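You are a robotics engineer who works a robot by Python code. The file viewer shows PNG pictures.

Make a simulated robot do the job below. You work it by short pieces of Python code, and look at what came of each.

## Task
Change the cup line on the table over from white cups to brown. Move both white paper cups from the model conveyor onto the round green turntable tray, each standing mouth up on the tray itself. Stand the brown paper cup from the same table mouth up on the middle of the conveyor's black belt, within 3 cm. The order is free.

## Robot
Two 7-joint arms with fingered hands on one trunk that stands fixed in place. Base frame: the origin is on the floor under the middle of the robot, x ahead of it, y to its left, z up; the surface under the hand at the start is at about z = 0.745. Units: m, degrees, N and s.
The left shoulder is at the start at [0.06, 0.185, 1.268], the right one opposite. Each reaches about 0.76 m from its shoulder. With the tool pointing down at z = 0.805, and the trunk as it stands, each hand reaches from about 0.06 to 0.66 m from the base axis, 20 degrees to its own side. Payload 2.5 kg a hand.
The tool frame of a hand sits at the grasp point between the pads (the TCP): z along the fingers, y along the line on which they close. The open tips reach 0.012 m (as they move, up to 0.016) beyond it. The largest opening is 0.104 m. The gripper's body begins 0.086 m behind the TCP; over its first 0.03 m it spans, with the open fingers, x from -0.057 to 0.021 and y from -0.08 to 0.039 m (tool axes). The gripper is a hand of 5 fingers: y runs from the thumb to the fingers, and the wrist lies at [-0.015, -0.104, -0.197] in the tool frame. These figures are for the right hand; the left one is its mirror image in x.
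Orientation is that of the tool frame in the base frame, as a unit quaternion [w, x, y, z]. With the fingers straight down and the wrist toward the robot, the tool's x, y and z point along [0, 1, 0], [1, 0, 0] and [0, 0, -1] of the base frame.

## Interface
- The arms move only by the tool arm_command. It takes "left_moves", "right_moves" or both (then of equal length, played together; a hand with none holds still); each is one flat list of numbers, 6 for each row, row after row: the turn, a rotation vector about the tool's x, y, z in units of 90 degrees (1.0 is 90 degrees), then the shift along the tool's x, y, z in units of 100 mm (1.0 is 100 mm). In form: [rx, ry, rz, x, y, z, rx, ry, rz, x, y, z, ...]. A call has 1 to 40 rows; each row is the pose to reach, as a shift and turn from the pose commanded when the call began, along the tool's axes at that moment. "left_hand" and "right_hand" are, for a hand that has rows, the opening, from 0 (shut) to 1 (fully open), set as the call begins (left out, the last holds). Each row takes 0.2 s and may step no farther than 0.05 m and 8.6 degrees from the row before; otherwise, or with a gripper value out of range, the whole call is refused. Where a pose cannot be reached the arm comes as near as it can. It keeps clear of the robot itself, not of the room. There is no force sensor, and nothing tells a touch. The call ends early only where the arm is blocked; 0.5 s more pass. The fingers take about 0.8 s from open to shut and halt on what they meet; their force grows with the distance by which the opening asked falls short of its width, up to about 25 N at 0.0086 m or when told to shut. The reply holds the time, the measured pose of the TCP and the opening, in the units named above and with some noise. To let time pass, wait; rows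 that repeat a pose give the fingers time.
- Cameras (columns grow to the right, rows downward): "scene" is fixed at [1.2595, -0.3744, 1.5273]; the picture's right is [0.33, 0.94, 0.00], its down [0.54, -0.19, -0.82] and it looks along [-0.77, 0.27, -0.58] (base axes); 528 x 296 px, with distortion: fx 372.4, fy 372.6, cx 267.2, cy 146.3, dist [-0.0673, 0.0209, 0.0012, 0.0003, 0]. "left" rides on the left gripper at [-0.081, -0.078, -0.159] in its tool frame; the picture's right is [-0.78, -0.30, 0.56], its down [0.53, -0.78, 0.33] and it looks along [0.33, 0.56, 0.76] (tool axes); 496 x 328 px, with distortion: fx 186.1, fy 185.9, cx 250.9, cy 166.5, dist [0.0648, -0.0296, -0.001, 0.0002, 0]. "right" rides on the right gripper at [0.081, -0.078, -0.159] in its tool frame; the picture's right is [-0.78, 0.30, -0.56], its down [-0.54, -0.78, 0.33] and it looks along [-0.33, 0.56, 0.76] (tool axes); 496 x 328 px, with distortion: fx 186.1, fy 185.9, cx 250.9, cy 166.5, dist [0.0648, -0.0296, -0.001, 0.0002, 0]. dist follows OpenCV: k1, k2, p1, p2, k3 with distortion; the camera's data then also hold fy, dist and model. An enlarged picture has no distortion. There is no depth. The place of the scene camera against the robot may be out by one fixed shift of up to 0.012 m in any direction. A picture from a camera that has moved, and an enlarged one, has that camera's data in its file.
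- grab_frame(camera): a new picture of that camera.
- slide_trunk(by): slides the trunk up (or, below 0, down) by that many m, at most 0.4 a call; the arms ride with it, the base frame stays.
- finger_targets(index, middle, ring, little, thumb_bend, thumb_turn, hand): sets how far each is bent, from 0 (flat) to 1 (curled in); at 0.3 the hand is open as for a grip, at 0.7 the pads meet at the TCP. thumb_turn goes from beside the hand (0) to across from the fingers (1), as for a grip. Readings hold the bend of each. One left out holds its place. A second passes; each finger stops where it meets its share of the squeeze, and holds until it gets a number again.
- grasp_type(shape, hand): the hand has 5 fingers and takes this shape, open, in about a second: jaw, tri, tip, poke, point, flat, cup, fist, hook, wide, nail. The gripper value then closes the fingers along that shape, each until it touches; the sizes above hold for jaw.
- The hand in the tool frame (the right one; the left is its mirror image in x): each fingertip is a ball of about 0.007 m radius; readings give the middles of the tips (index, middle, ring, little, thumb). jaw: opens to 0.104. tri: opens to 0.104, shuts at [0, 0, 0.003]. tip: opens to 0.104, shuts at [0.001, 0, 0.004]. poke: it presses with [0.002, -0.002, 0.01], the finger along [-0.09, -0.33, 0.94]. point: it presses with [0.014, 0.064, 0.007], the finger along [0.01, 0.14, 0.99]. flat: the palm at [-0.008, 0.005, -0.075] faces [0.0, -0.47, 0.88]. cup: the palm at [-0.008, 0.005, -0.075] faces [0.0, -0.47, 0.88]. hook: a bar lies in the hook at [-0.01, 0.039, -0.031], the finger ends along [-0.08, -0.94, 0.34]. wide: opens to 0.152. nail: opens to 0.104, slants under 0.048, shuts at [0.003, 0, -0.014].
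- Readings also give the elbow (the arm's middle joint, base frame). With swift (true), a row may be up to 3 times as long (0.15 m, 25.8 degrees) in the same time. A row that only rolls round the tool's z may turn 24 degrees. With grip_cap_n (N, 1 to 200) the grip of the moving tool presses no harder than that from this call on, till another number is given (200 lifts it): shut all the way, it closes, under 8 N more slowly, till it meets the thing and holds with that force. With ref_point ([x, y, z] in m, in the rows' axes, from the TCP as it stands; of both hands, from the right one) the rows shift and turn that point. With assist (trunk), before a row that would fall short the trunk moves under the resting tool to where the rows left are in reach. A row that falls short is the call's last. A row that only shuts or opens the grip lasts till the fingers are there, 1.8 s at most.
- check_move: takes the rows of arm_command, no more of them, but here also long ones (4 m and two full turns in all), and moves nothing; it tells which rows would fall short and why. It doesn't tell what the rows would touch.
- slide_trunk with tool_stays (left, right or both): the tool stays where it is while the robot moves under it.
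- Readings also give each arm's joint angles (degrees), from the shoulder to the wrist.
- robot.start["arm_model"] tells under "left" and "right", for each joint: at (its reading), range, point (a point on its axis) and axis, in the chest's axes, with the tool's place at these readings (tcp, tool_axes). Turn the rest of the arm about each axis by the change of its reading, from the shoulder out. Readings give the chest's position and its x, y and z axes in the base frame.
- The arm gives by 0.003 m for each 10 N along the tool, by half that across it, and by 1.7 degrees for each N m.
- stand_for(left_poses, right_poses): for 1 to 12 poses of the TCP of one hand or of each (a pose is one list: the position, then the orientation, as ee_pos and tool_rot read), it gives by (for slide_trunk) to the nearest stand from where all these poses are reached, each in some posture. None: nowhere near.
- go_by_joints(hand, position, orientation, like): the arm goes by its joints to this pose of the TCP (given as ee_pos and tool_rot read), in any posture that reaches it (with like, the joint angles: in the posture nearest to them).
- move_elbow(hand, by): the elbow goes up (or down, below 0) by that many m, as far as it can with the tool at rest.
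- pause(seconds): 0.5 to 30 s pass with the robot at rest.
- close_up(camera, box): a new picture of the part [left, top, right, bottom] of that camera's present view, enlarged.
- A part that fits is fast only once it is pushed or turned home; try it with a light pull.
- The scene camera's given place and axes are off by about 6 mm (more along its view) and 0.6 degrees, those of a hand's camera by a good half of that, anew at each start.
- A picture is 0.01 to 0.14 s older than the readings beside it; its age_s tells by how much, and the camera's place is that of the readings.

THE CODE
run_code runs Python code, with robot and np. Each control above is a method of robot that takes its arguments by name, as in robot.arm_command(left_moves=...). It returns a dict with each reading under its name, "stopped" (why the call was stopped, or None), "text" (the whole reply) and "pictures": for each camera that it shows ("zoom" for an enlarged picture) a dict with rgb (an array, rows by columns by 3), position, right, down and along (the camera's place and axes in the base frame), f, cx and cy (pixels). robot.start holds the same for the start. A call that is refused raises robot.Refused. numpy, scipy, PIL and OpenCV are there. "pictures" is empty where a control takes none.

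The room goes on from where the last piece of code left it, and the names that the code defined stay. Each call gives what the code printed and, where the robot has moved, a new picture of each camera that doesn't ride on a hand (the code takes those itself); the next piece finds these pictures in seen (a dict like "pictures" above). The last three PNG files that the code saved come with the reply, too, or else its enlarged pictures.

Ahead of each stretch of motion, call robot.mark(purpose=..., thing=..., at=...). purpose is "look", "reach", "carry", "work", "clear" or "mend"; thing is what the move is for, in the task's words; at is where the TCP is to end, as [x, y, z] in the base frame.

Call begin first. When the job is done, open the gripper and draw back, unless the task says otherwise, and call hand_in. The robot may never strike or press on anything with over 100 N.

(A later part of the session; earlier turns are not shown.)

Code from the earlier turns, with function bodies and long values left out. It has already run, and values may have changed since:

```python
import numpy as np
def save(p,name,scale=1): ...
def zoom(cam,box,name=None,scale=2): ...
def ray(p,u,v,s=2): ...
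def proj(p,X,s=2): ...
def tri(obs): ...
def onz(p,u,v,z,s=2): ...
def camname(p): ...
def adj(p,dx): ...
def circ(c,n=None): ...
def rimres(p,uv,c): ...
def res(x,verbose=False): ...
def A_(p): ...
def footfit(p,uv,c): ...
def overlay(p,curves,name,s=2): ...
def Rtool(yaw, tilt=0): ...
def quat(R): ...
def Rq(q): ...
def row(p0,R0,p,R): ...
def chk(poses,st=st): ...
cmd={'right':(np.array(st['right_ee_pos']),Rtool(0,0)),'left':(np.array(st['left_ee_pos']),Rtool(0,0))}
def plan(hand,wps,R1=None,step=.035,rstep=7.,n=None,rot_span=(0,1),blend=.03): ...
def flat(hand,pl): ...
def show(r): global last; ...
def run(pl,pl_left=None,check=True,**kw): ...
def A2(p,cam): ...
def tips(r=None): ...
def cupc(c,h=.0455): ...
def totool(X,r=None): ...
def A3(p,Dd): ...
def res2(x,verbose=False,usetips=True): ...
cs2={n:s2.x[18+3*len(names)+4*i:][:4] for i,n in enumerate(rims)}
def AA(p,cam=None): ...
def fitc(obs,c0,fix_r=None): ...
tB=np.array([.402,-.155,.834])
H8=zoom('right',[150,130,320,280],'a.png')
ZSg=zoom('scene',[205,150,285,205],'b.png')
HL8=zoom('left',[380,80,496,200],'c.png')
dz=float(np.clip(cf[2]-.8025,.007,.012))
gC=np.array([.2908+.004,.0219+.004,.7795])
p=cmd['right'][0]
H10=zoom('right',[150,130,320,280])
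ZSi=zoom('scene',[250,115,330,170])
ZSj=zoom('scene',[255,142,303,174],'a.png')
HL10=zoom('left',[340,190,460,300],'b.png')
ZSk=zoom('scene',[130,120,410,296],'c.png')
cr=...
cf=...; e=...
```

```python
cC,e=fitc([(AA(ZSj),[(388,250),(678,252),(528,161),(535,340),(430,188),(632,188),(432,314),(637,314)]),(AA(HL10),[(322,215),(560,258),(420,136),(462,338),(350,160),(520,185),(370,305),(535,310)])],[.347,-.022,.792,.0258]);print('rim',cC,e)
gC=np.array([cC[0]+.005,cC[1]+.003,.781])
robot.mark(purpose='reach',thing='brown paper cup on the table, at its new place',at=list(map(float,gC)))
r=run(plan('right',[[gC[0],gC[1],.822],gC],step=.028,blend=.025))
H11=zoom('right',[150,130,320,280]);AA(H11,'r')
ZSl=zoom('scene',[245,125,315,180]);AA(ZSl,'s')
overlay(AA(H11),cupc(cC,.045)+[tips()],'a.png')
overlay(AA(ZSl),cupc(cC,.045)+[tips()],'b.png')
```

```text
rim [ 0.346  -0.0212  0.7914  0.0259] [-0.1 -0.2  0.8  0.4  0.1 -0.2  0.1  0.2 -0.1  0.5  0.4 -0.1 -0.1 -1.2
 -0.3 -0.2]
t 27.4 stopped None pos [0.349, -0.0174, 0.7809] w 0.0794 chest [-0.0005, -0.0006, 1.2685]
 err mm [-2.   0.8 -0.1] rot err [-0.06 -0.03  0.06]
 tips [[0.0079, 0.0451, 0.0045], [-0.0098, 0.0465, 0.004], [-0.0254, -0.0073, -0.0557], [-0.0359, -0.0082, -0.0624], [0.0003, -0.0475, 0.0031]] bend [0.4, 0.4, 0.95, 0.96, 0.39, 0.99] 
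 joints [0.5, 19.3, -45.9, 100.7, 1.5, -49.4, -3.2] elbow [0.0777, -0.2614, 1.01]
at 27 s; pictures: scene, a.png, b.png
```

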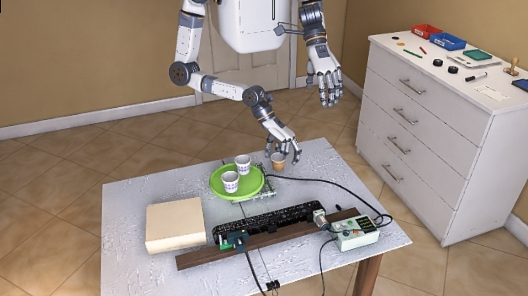

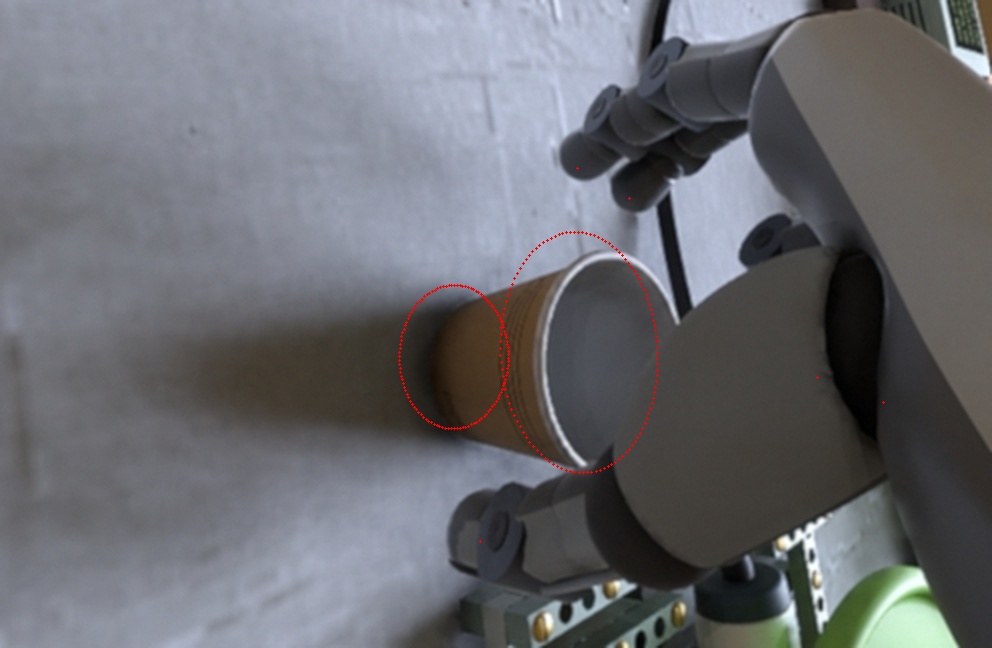

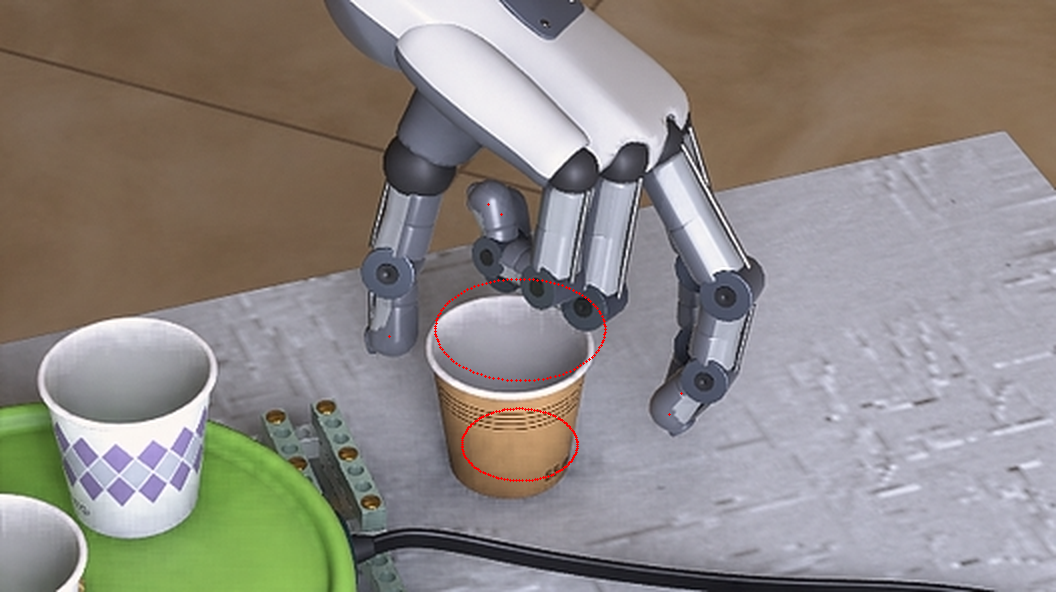

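```python
cr,e=fitc([(AA(ZSl),[(425,346),(512,399),(450,310),(450,383),(575,383),(595,350),(495,294)]),(AA(H11),[(541,360),(612,250),(565,270),(660,282),(562,440)])],[.355,-.03,.792],.0258);print('rim',cr,e,totool(cr))
import time
time.sleep(1.0)
H12=zoom('right',[150,130,320,280]);AA(H12,'r')
ZSm=zoom('scene',[245,125,315,180]);AA(ZSm,'s')
c1=list(cr)+[.0258]
overlay(AA(H12),cupc(c1,.045)+[tips()],'a.png')
overlay(AA(ZSm),cupc(c1,.045)+[tips()],'b.png')
print(H11['age_s'],H12['age_s'],ZSl['age_s'],ZSm['age_s'])
```

```text
rim [ 0.3549 -0.027   0.7928] [ 0.7  0.7  0.4  0.7  0.6 -0.7  1.  -0.   0.5  1.2  0.2 -0.8] [-0.0133 -0.0036 -0.0089]
0.031 0.031 0.046 0.046
at 27 s; pictures: a.png, b.png
```

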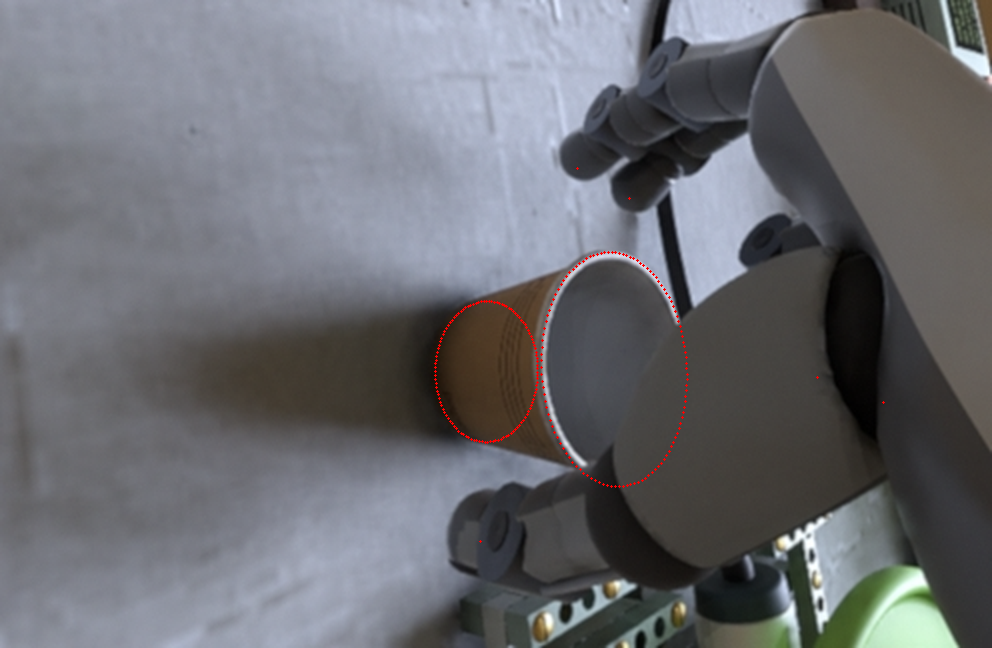

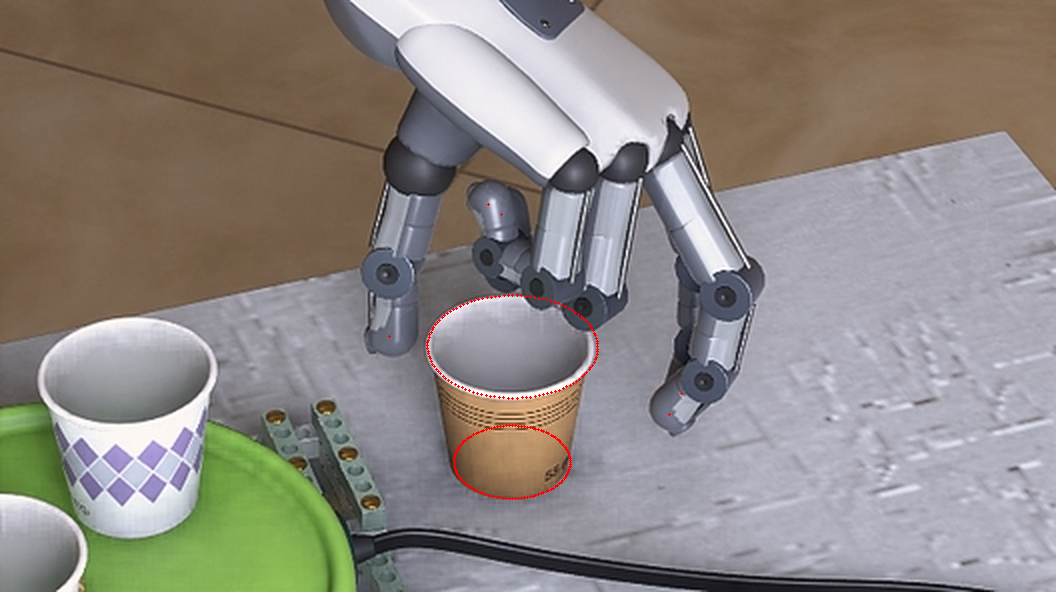

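```python
gC=cmd['right'][0]+np.array([.0080,-.0067,0.])
robot.mark(purpose='reach',thing='brown paper cup on the table, at its new place',at=list(map(float,gC)))
r=run(plan('right',[gC],n=2))
H13=zoom('right',[150,130,320,280]);AA(H13,'r')
ZSn=zoom('scene',[245,125,315,180]);AA(ZSn,'s')
overlay(AA(H13),cupc(c1,.045)+[tips()],'a.png')
overlay(AA(ZSn),cupc(c1,.045)+[tips()],'b.png')
print(totool(cr))
```

```text
t 28.3 stopped None pos [0.3587, -0.0241, 0.7805] w 0.0794 chest [-0.0005, -0.0006, 1.2685]
 err mm [-0.3  0.8 -0.5] rot err [ 0.05 -0.07  0.07]
 tips [[0.0079, 0.0451, 0.0045], [-0.0098, 0.0465, 0.004], [-0.0254, -0.0073, -0.0557], [-0.0359, -0.0082, -0.0624], [0.0003, -0.0475, 0.0031]] bend [0.4, 0.4, 0.95, 0.96, 0.39, 0.99] 
 joints [1.9, 20.2, -45.5, 99.8, 3.7, -48.8, -4.0] elbow [0.0816, -0.2627, 1.01]
[-0.002  -0.0046 -0.0122]
at 28 s; pictures: scene, a.png, b.png
```

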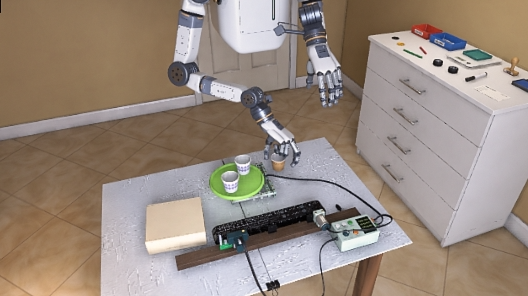

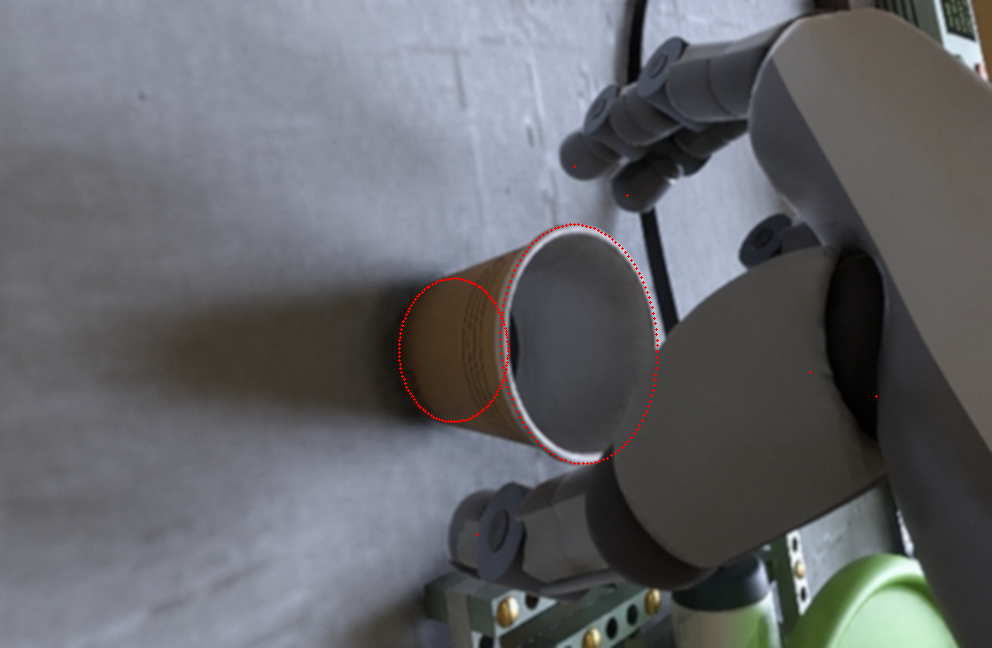

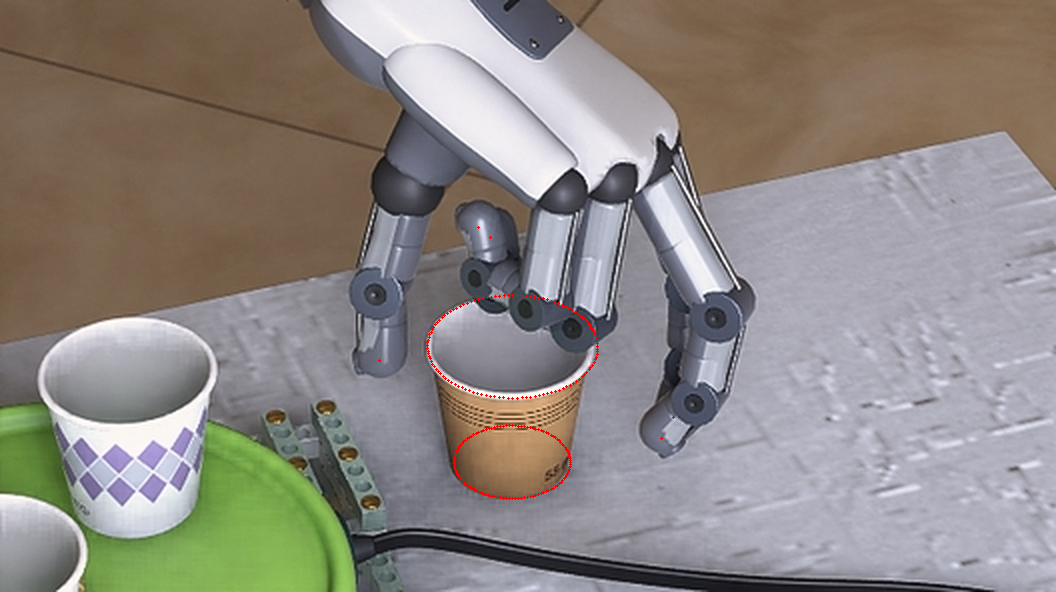

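```python
r=run([cmd['right']],check=False,right_hand=0,grip_cap_n=3)
H14=zoom('right',[150,130,320,280],'a.png');AA(H14,'r')
ZSo=zoom('scene',[205,190,335,255]);AA(ZSo,'s')
def line(a,b): return np.linspace(a,b,60)
zb=.7945
belt=[line([.579,-.29,zb],[.579,.008,zb]),line([.615,-.29,zb],[.615,.008,zb]),line([.579,-.29,zb],[.615,-.29,zb])[::4],line([.579,.008,zb],[.615,.008,zb])[::4],circ([.597,-.141,zb,.018])]
overlay(AA(ZSo),belt,'b.png')
HL14=zoom('left',[290,10,480,150]);AA(HL14,'l')
overlay(AA(HL14),belt,'c.png')
```

```text
t 30.6 stopped None pos [0.3587, -0.0242, 0.7804] w 0.0381 chest [-0.0005, -0.0006, 1.2685]
 err mm [-0.3  0.7 -0.6] rot err [ 0.05 -0.07  0.07]
 tips [[0.0085, 0.0246, 0.0044], [-0.0093, 0.0242, 0.0027], [-0.0251, -0.0069, -0.0594], [-0.0369, -0.0077, -0.0651], [0.0, -0.0305, 0.0027]] bend [0.57, 0.58, 0.98, 0.99, 0.54, 1.0] 
 joints [1.9, 20.2, -45.5, 99.8, 3.7, -48.8, -4.0] elbow [0.0832, -0.2651, 1.0125]
at 31 s; pictures: scene, a.png, b.png, c.png
```

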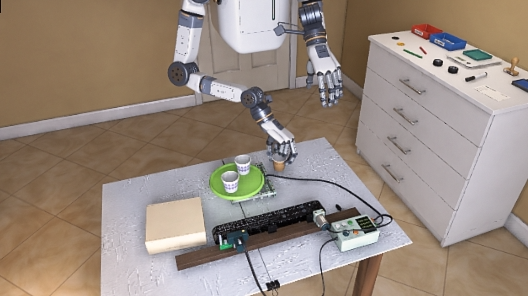

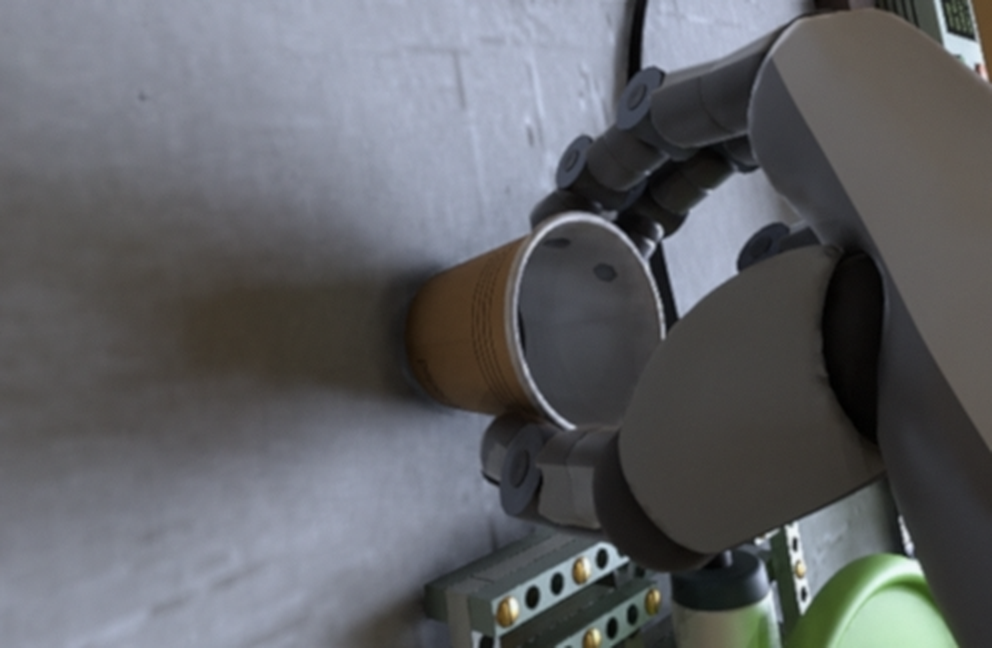

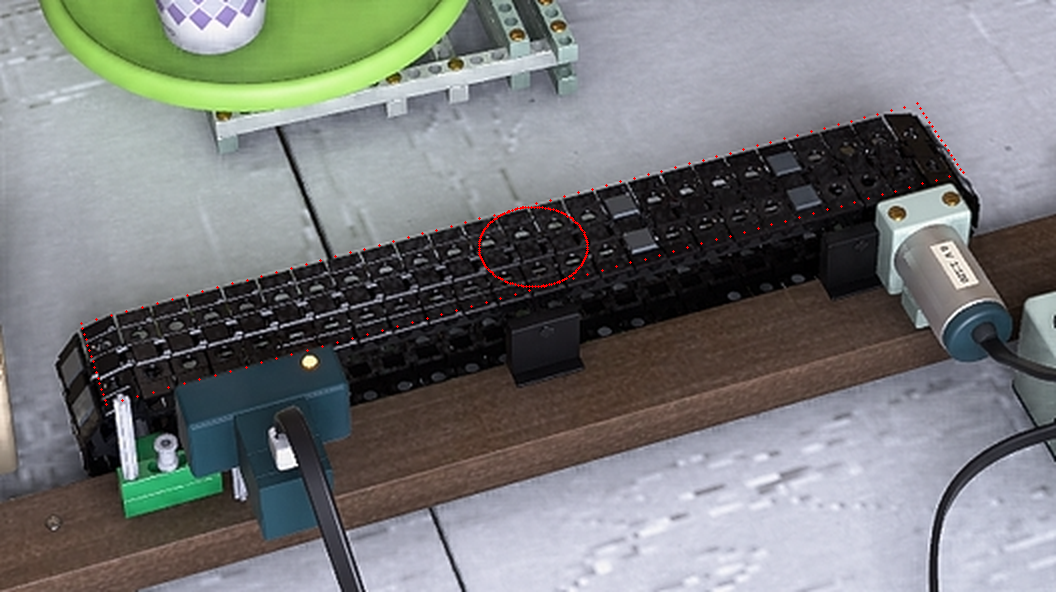

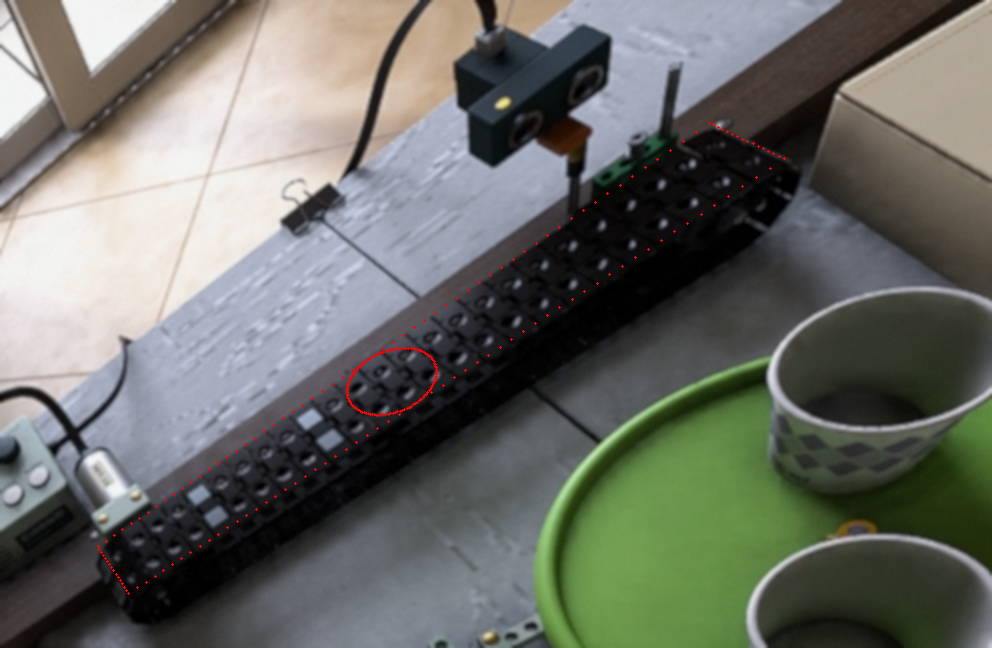

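```python
tC=np.array([.600,-.139,.828])
robot.mark(purpose='carry',thing='brown paper cup onto the middle of the conveyor belt',at=list(map(float,tC)))
p=cmd['right'][0]
r=run(plan('right',[[p[0],p[1],.862],[tC[0],tC[1],.872],tC+[0,0,.011]],step=.038,blend=.035))
H15=zoom('right',[150,130,320,280],'a.png');AA(H15,'r')
ZSp=zoom('scene',[235,180,305,235],'b.png');AA(ZSp,'s')
HL15=zoom('left',[320,30,420,120],'c.png');AA(HL15,'l')
```

```text
t 33.9 stopped None pos [0.5978, -0.1387, 0.8396] w 0.0342 chest [-0.0005, -0.0006, 1.2685]
 err mm [-2.2  0.3  0.6] rot err [ 0.05 -0.07  0.07]
 tips [[0.0084, 0.0225, 0.0043], [-0.0091, 0.023, 0.0044], [-0.0248, -0.006, -0.0615], [-0.0372, -0.0066, -0.0662], [-0.0001, -0.0287, 0.0033]] bend [0.57, 0.58, 0.99, 0.99, 0.55, 1.0] 
 joints [44.4, 15.0, -36.0, 45.5, 51.7, -44.6, -49.9] elbow [0.2534, -0.2429, 1.0924]
at 34 s; pictures: scene, a.png, b.png, c.png
```

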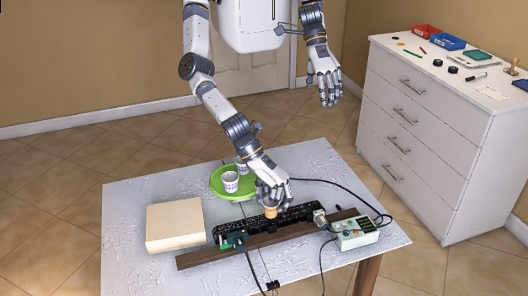

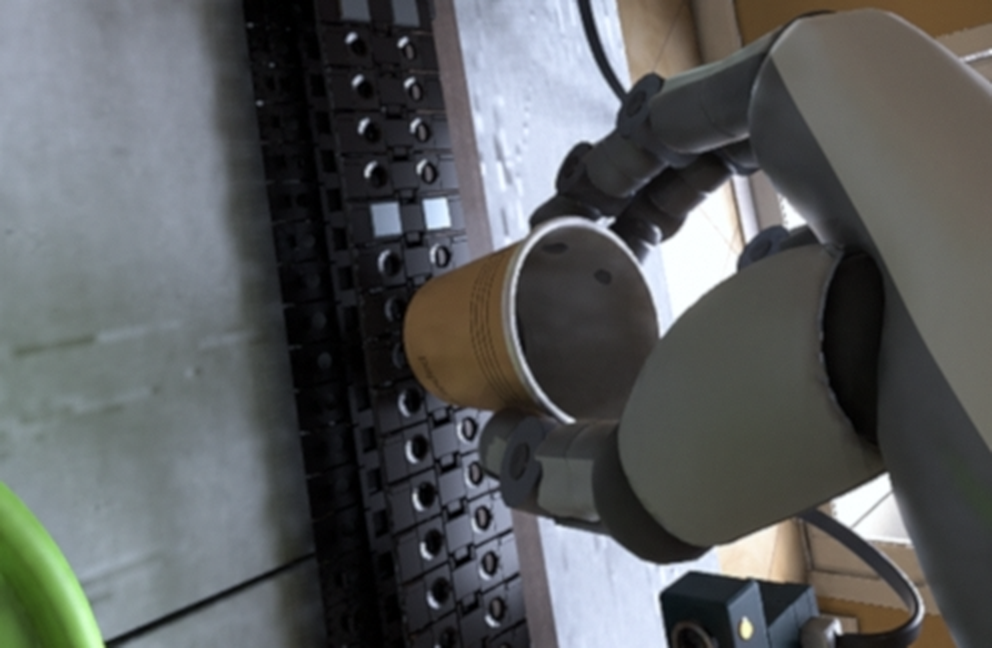

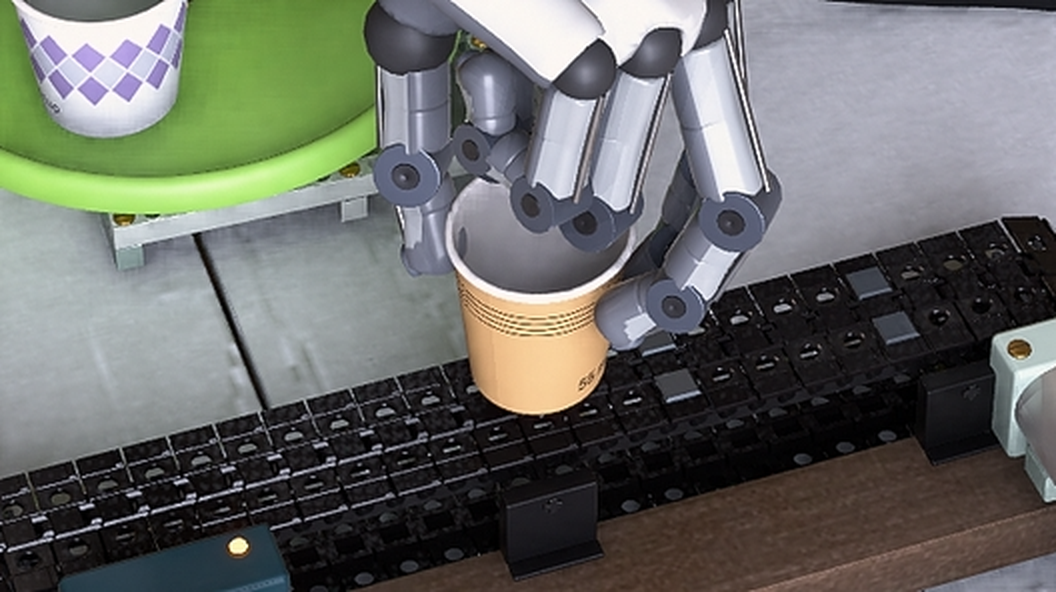

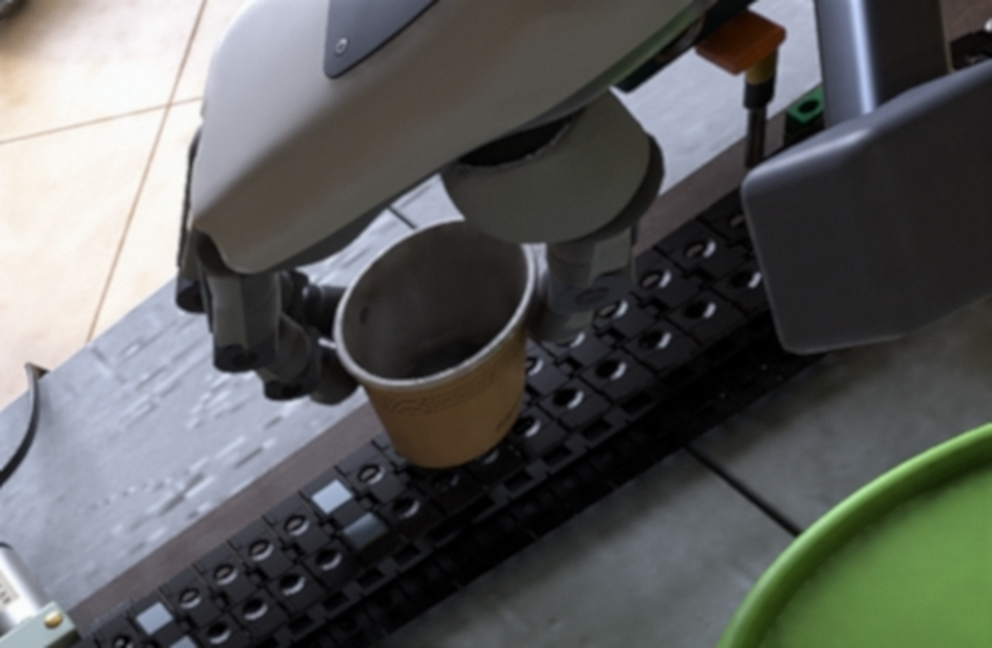

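```python
cf,e=fitc([(AA(H15),[(403,335),(417,291),(428,392)]),(AA(ZSp),[(535,415),(490,400),(585,400)]),(AA(HL15),[(438,468),(402,456),(490,450),(515,422)])],[.597,-.141,.806],.0183);print('foot',cf,e,totool(cf))
cr,e=fitc([(AA(H15),[(503,315),(570,216),(660,335),(525,238),(635,255),(528,392)]),(AA(ZSp),[(445,238),(540,304),(475,286),(605,285)]),(AA(HL15),[(333,330),(537,275),(400,390),(450,220),(370,258),(490,358)])],[.597,-.141,.85],.025);print('rim',cr,e,totool(cr))
print('axis tilt',np.degrees(np.arctan2((cr-cf)[:2],(cr-cf)[2])))
print('pads',tri([(AA(H15),385,218),(AA(HL15),363,531),(AA(ZSo),621,206)]),tri([(AA(H15),436,212),(AA(HL15),332,496),(AA(ZSp),676,385)]))
```

```text
foot [ 0.5977 -0.1396  0.8063] [ 0.4  0.3 -1.2  0.5  0.2 -0.7  0.6 -1.3  0.6 -0.6] [ 0.0076 -0.0008  0.0324]
rim [ 0.5975 -0.1385  0.8504] [ 0.9 -0.7  1.4  1.  -0.3 -1.1 -1.1  0.6  0.4 -0.7 -2.2 -1.5  1.2  1.2
  0.3  0.9] [-0.0023  0.     -0.0106]
axis tilt [-0.1535  1.4322]
pads (array([ 0.5888, -0.1059,  0.7932]), [0.6, 0.2, 0.6]) (array([ 0.6058, -0.106 ,  0.7936]), [0.9, 0.4, 0.5])
at 34 s; pictures: none, as the robot has not moved
```

```python
r=run(plan('right',[cmd['right'][0]+[0,-.001,-.0118]],n=3))
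print('foot est',np.array(r['right_ee_pos'])+Rq(r['right_tool_rot'])@np.array([.0076,-.0008,.0324]))
H16=zoom('right',[150,130,320,280],'a.png');AA(H16,'r')
ZSq=zoom('scene',[235,180,305,235]);AA(ZSq,'s')
overlay(AA(ZSq),[circ([.5973,-.140,.794,.0183])],'b.png')
```

```text
t 34.8 stopped None pos [0.6005, -0.1393, 0.8272] w 0.0342 chest [-0.0005, -0.0006, 1.2685]
 err mm [0.5 0.7 0. ] rot err [ 0.05 -0.07  0.07]
 tips [[0.0084, 0.0225, 0.0043], [-0.0091, 0.023, 0.0044], [-0.0248, -0.006, -0.0615], [-0.0372, -0.0066, -0.0662], [-0.0001, -0.0287, 0.0033]] bend [0.57, 0.58, 0.99, 0.99, 0.55, 1.0] 
 joints [45.0, 13.5, -35.7, 40.9, 53.3, -42.3, -53.4] elbow [0.2573, -0.2379, 1.093]
foot est [ 0.6004 -0.1402  0.7939]
at 35 s; pictures: scene, a.png, b.png
```

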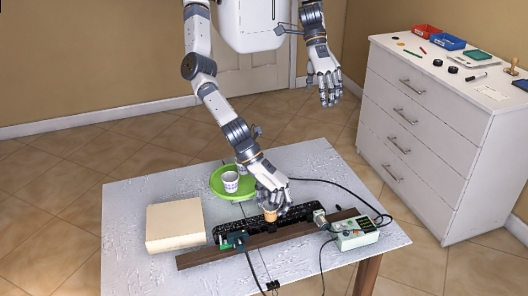

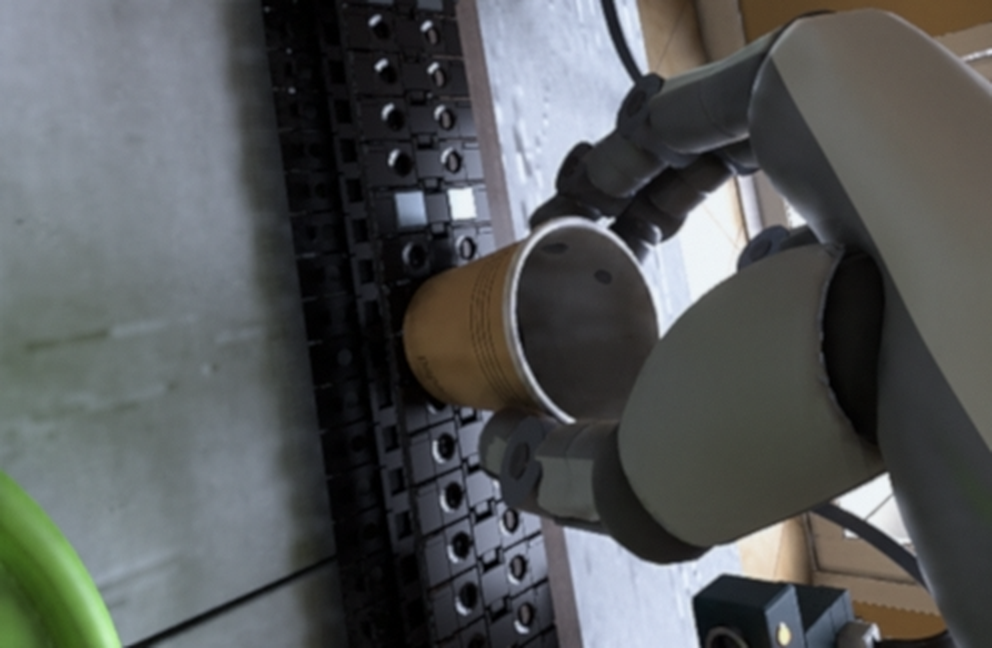

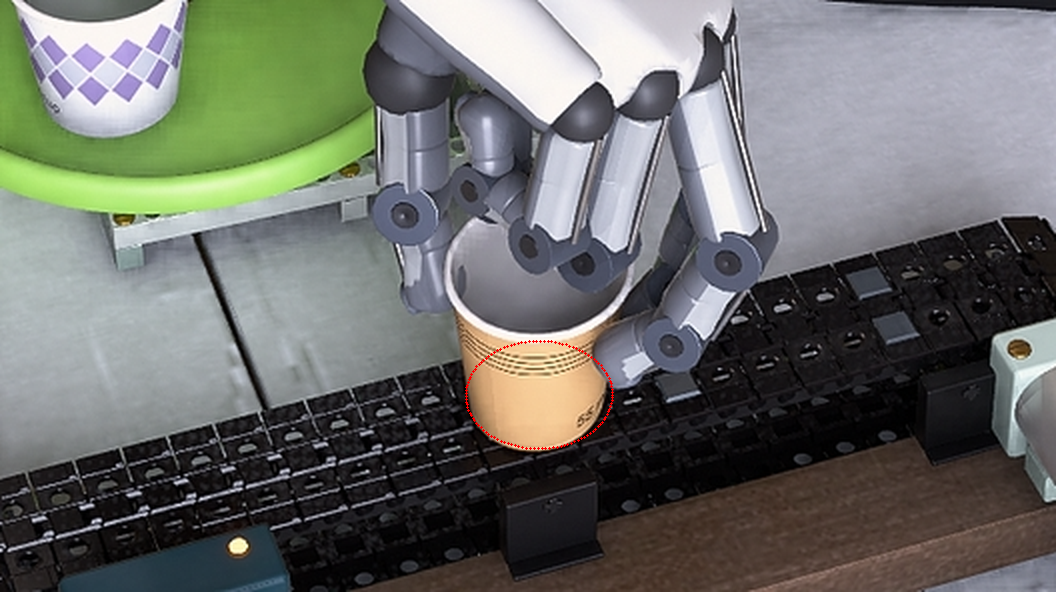

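```python
endp=[.50,-.25,.99]
robot.mark(purpose='clear',thing='brown paper cup on the conveyor belt',at=endp)
r=run([cmd['right']],check=False,right_hand=.8)
H17=zoom('right',[150,130,320,280],'a.png');AA(H17,'r')
ZSr=zoom('scene',[235,180,305,235]);AA(ZSr,'s')
overlay(AA(ZSr),cupc([.5973,-.140,.839,.0258],.045),'b.png')
```

```text
t 36.2 stopped None pos [0.6002, -0.1397, 0.8269] w 0.0843 chest [-0.0005, -0.0006, 1.2685]
 err mm [ 0.2  0.3 -0.3] rot err [ 0.05 -0.07  0.07]
 tips [[0.0094, 0.0492, 0.0046], [-0.009, 0.0485, 0.0038], [-0.0251, -0.0069, -0.0554], [-0.0361, -0.0087, -0.0621], [0.0005, -0.0503, 0.0029]] bend [0.38, 0.38, 0.95, 0.96, 0.38, 0.99] 
 joints [44.9, 13.6, -35.7, 41.0, 53.2, -42.3, -53.4] elbow [0.2573, -0.2379, 1.093]
at 36 s; pictures: scene, a.png, b.png
```

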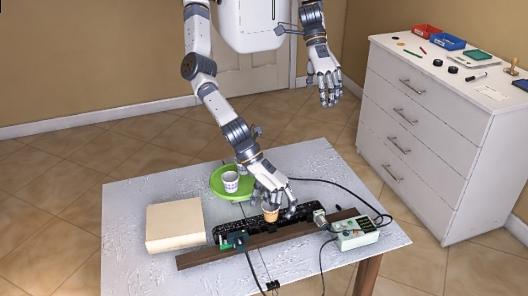

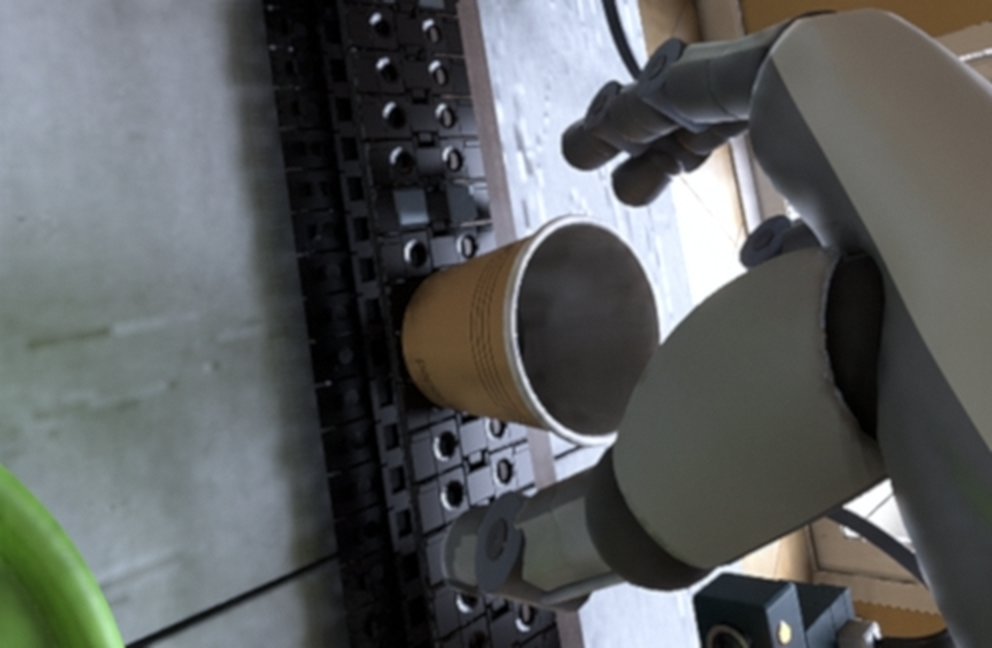

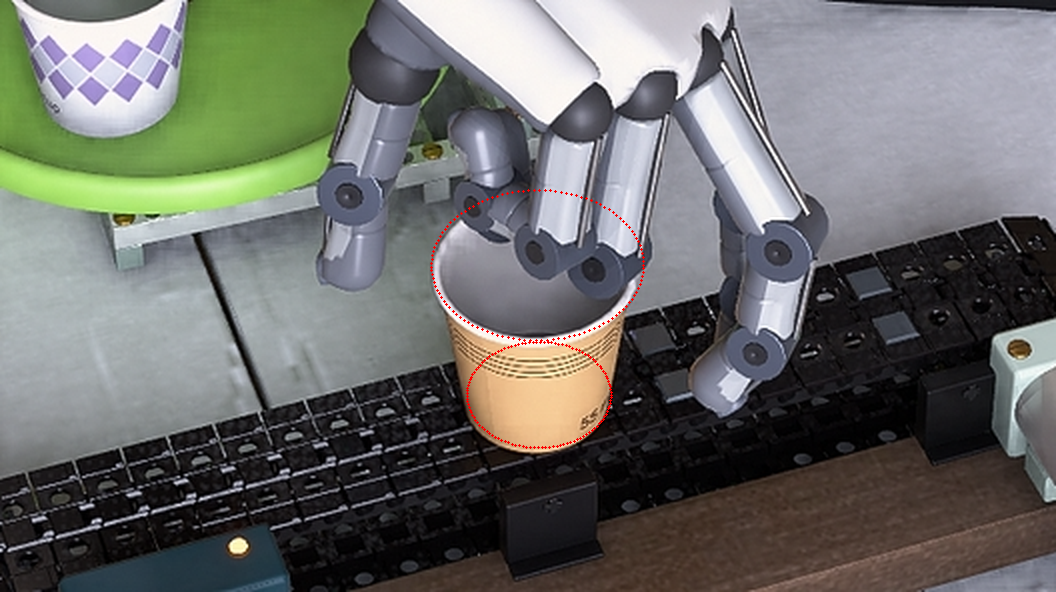

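```python
p=cmd['right'][0]
r=run(plan('right',[[p[0],p[1],.91],endp],Rtool(25,5),step=.04,rot_span=(.3,1)))
F1=zoom('scene',[190,140,340,250]);AA(F1,'s')
overlay(AA(F1),[circ([.597,-.141,.794,.03])],'a.png')
F2=zoom('left',[300,20,496,200],'b.png');AA(F2,'l')
F3=robot.grab_frame(camera='right')['pictures']['right'];save(F3,'c.png',2)
```

```text
t 38.4 stopped None pos [0.5, -0.2499, 0.9911] w 0.0843 chest [-0.0005, -0.0006, 1.2685]
 err mm [0.  0.1 1.1] rot err [-0.01  0.11  0.1 ]
 tips [[0.0094, 0.0492, 0.0046], [-0.009, 0.0485, 0.0038], [-0.0251, -0.0069, -0.0554], [-0.0361, -0.0087, -0.0621], [0.0005, -0.0503, 0.0029]] bend [0.38, 0.38, 0.95, 0.96, 0.38, 0.99] 
 joints [28.4, 44.7, -18.3, 100.7, 50.1, -74.4, -4.8] elbow [0.1701, -0.3709, 1.1046]
at 38 s; pictures: scene, a.png, b.png, c.png
```

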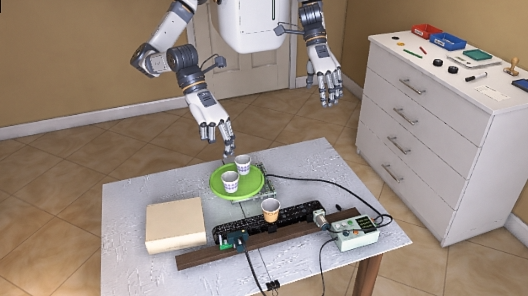

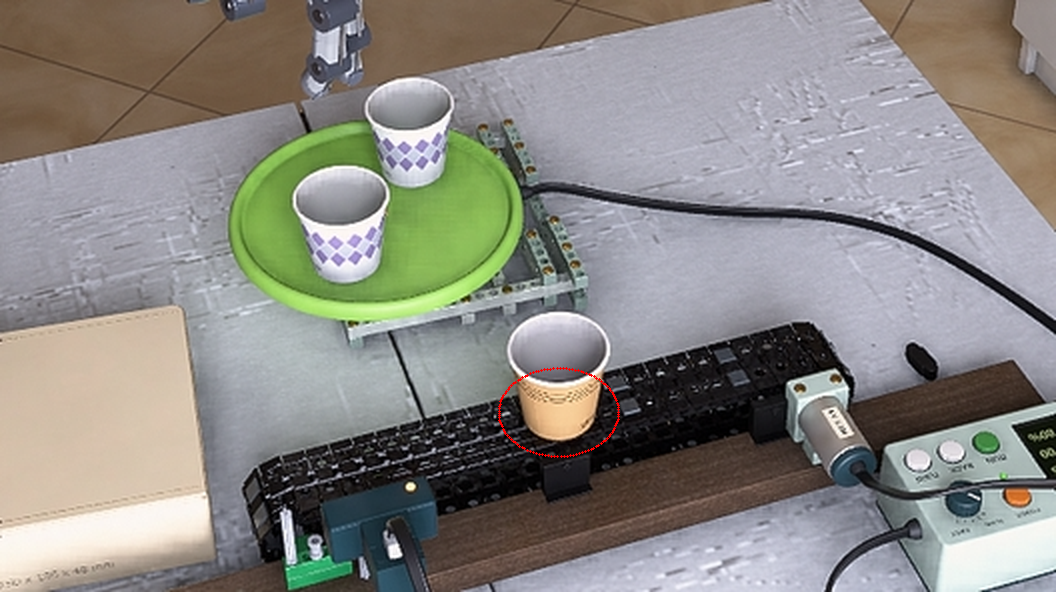

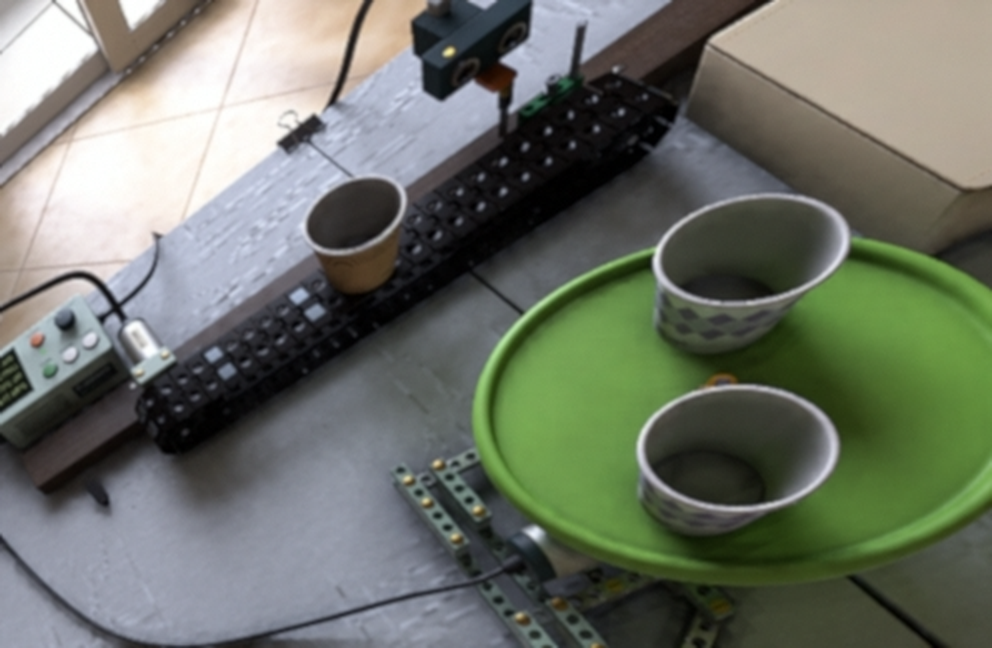

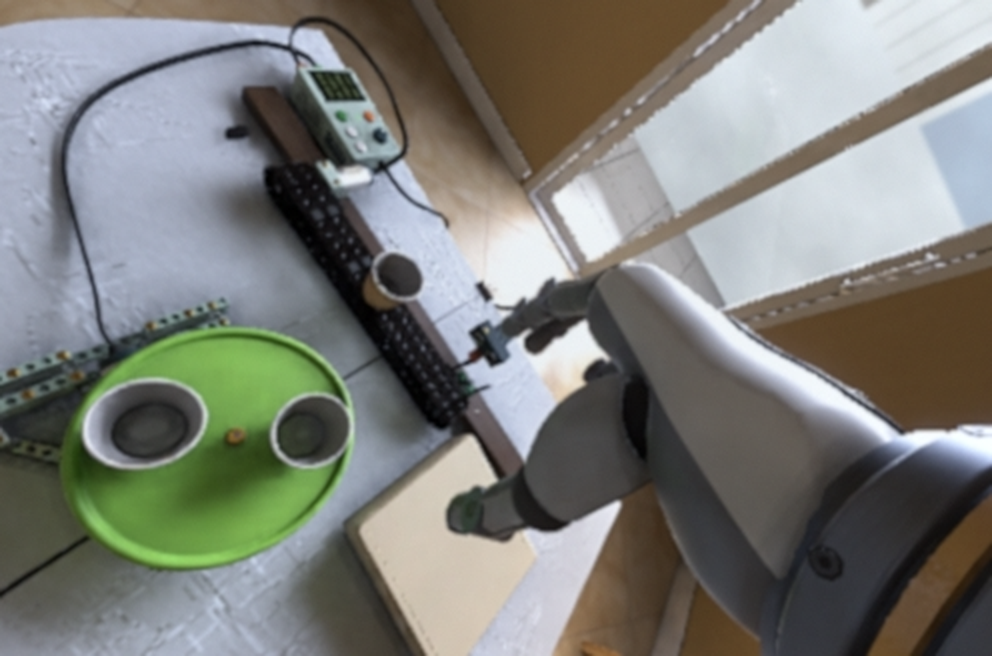

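```python
AA(F3,'r')
cB,e=fitc([(AA(F1),[(506,350),(611,350),(558,311),(559,390)]),(AA(F2),[(302,222),(408,198),(372,174),(335,256)]),(AA(F3),[(371,272),(423,282),(393,251),(401,302)])],[.597,-.141,.839,.0258]);print('brown',cB,e,'off middle mm',np.hypot(cB[0]-.597,cB[1]+.141)*1000)
for nm,obs,c0 in [('white1',[(AA(F1),[(292,200),(390,196),(341,165),(341,231)]),(AA(F2),[(652,265),(851,238),(772,193),(725,310)]),(AA(F3),[(270,435),(354,428),(315,393),(308,468)])],[.461,-.214,.847,.0256]),
 ('white2',[(AA(F1),[(364,107),(455,103),(409,77),(410,135)]),(AA(F2),[(637,450),(840,445),(745,383),(725,514)]),(AA(F3),[(82,432),(208,415),(150,378),(135,470)])],[.397,-.159,.847,.0256])]:
    c,e=fitc(obs,c0);print(nm,c,e,'from hub mm',np.hypot(c[0]-.429,c[1]+.189)*1000)
z=zoom('scene',[325,205,390,255],'a.png')
```

```text
brown [ 0.5979 -0.1412  0.8375  0.0262] [-0.8 -0.3  0.9  1.1  0.4 -0.7  1.3 -0.6  0.5 -1.5 -0.8  0.4] off middle mm 0.8978283827548827
white1 [ 0.4612 -0.2142  0.8473  0.0262] [-0.5 -0.2  0.9  0.8 -0.2 -0.2  0.3  0.5  0.1  0.3 -0.9 -0.7] from hub mm 40.91855350731608
white2 [ 0.3974 -0.1582  0.8476  0.0257] [-0.5 -0.   1.1  0.9 -0.9 -0.6  0.7  0.8 -0.4 -0.  -0.7 -0.4] from hub mm 44.132584760010175
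at 38 s; pictures: a.png
```

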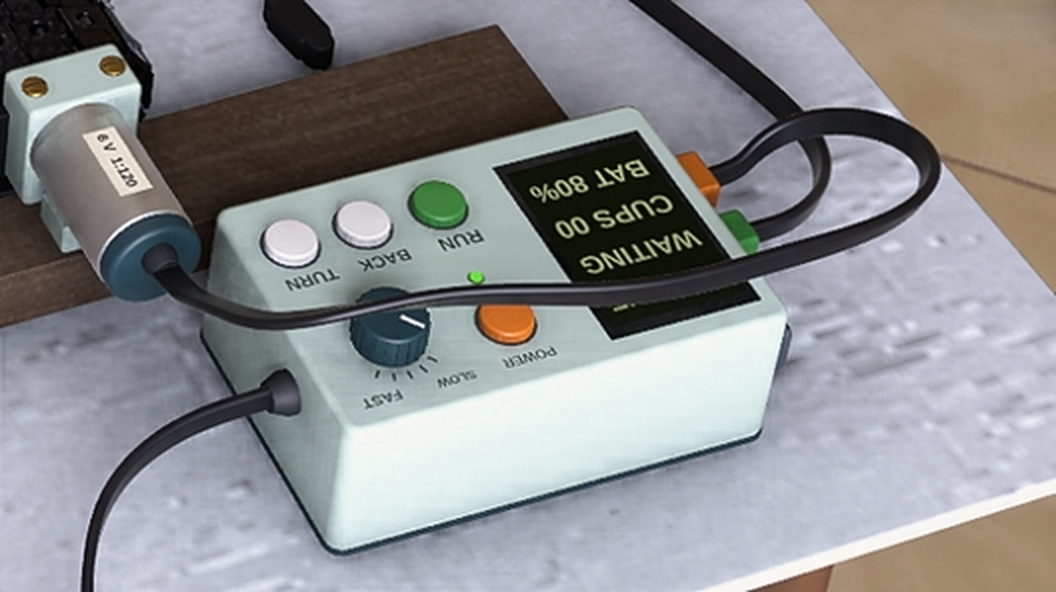

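Request:
hand_in()

```text
Handed in.
```

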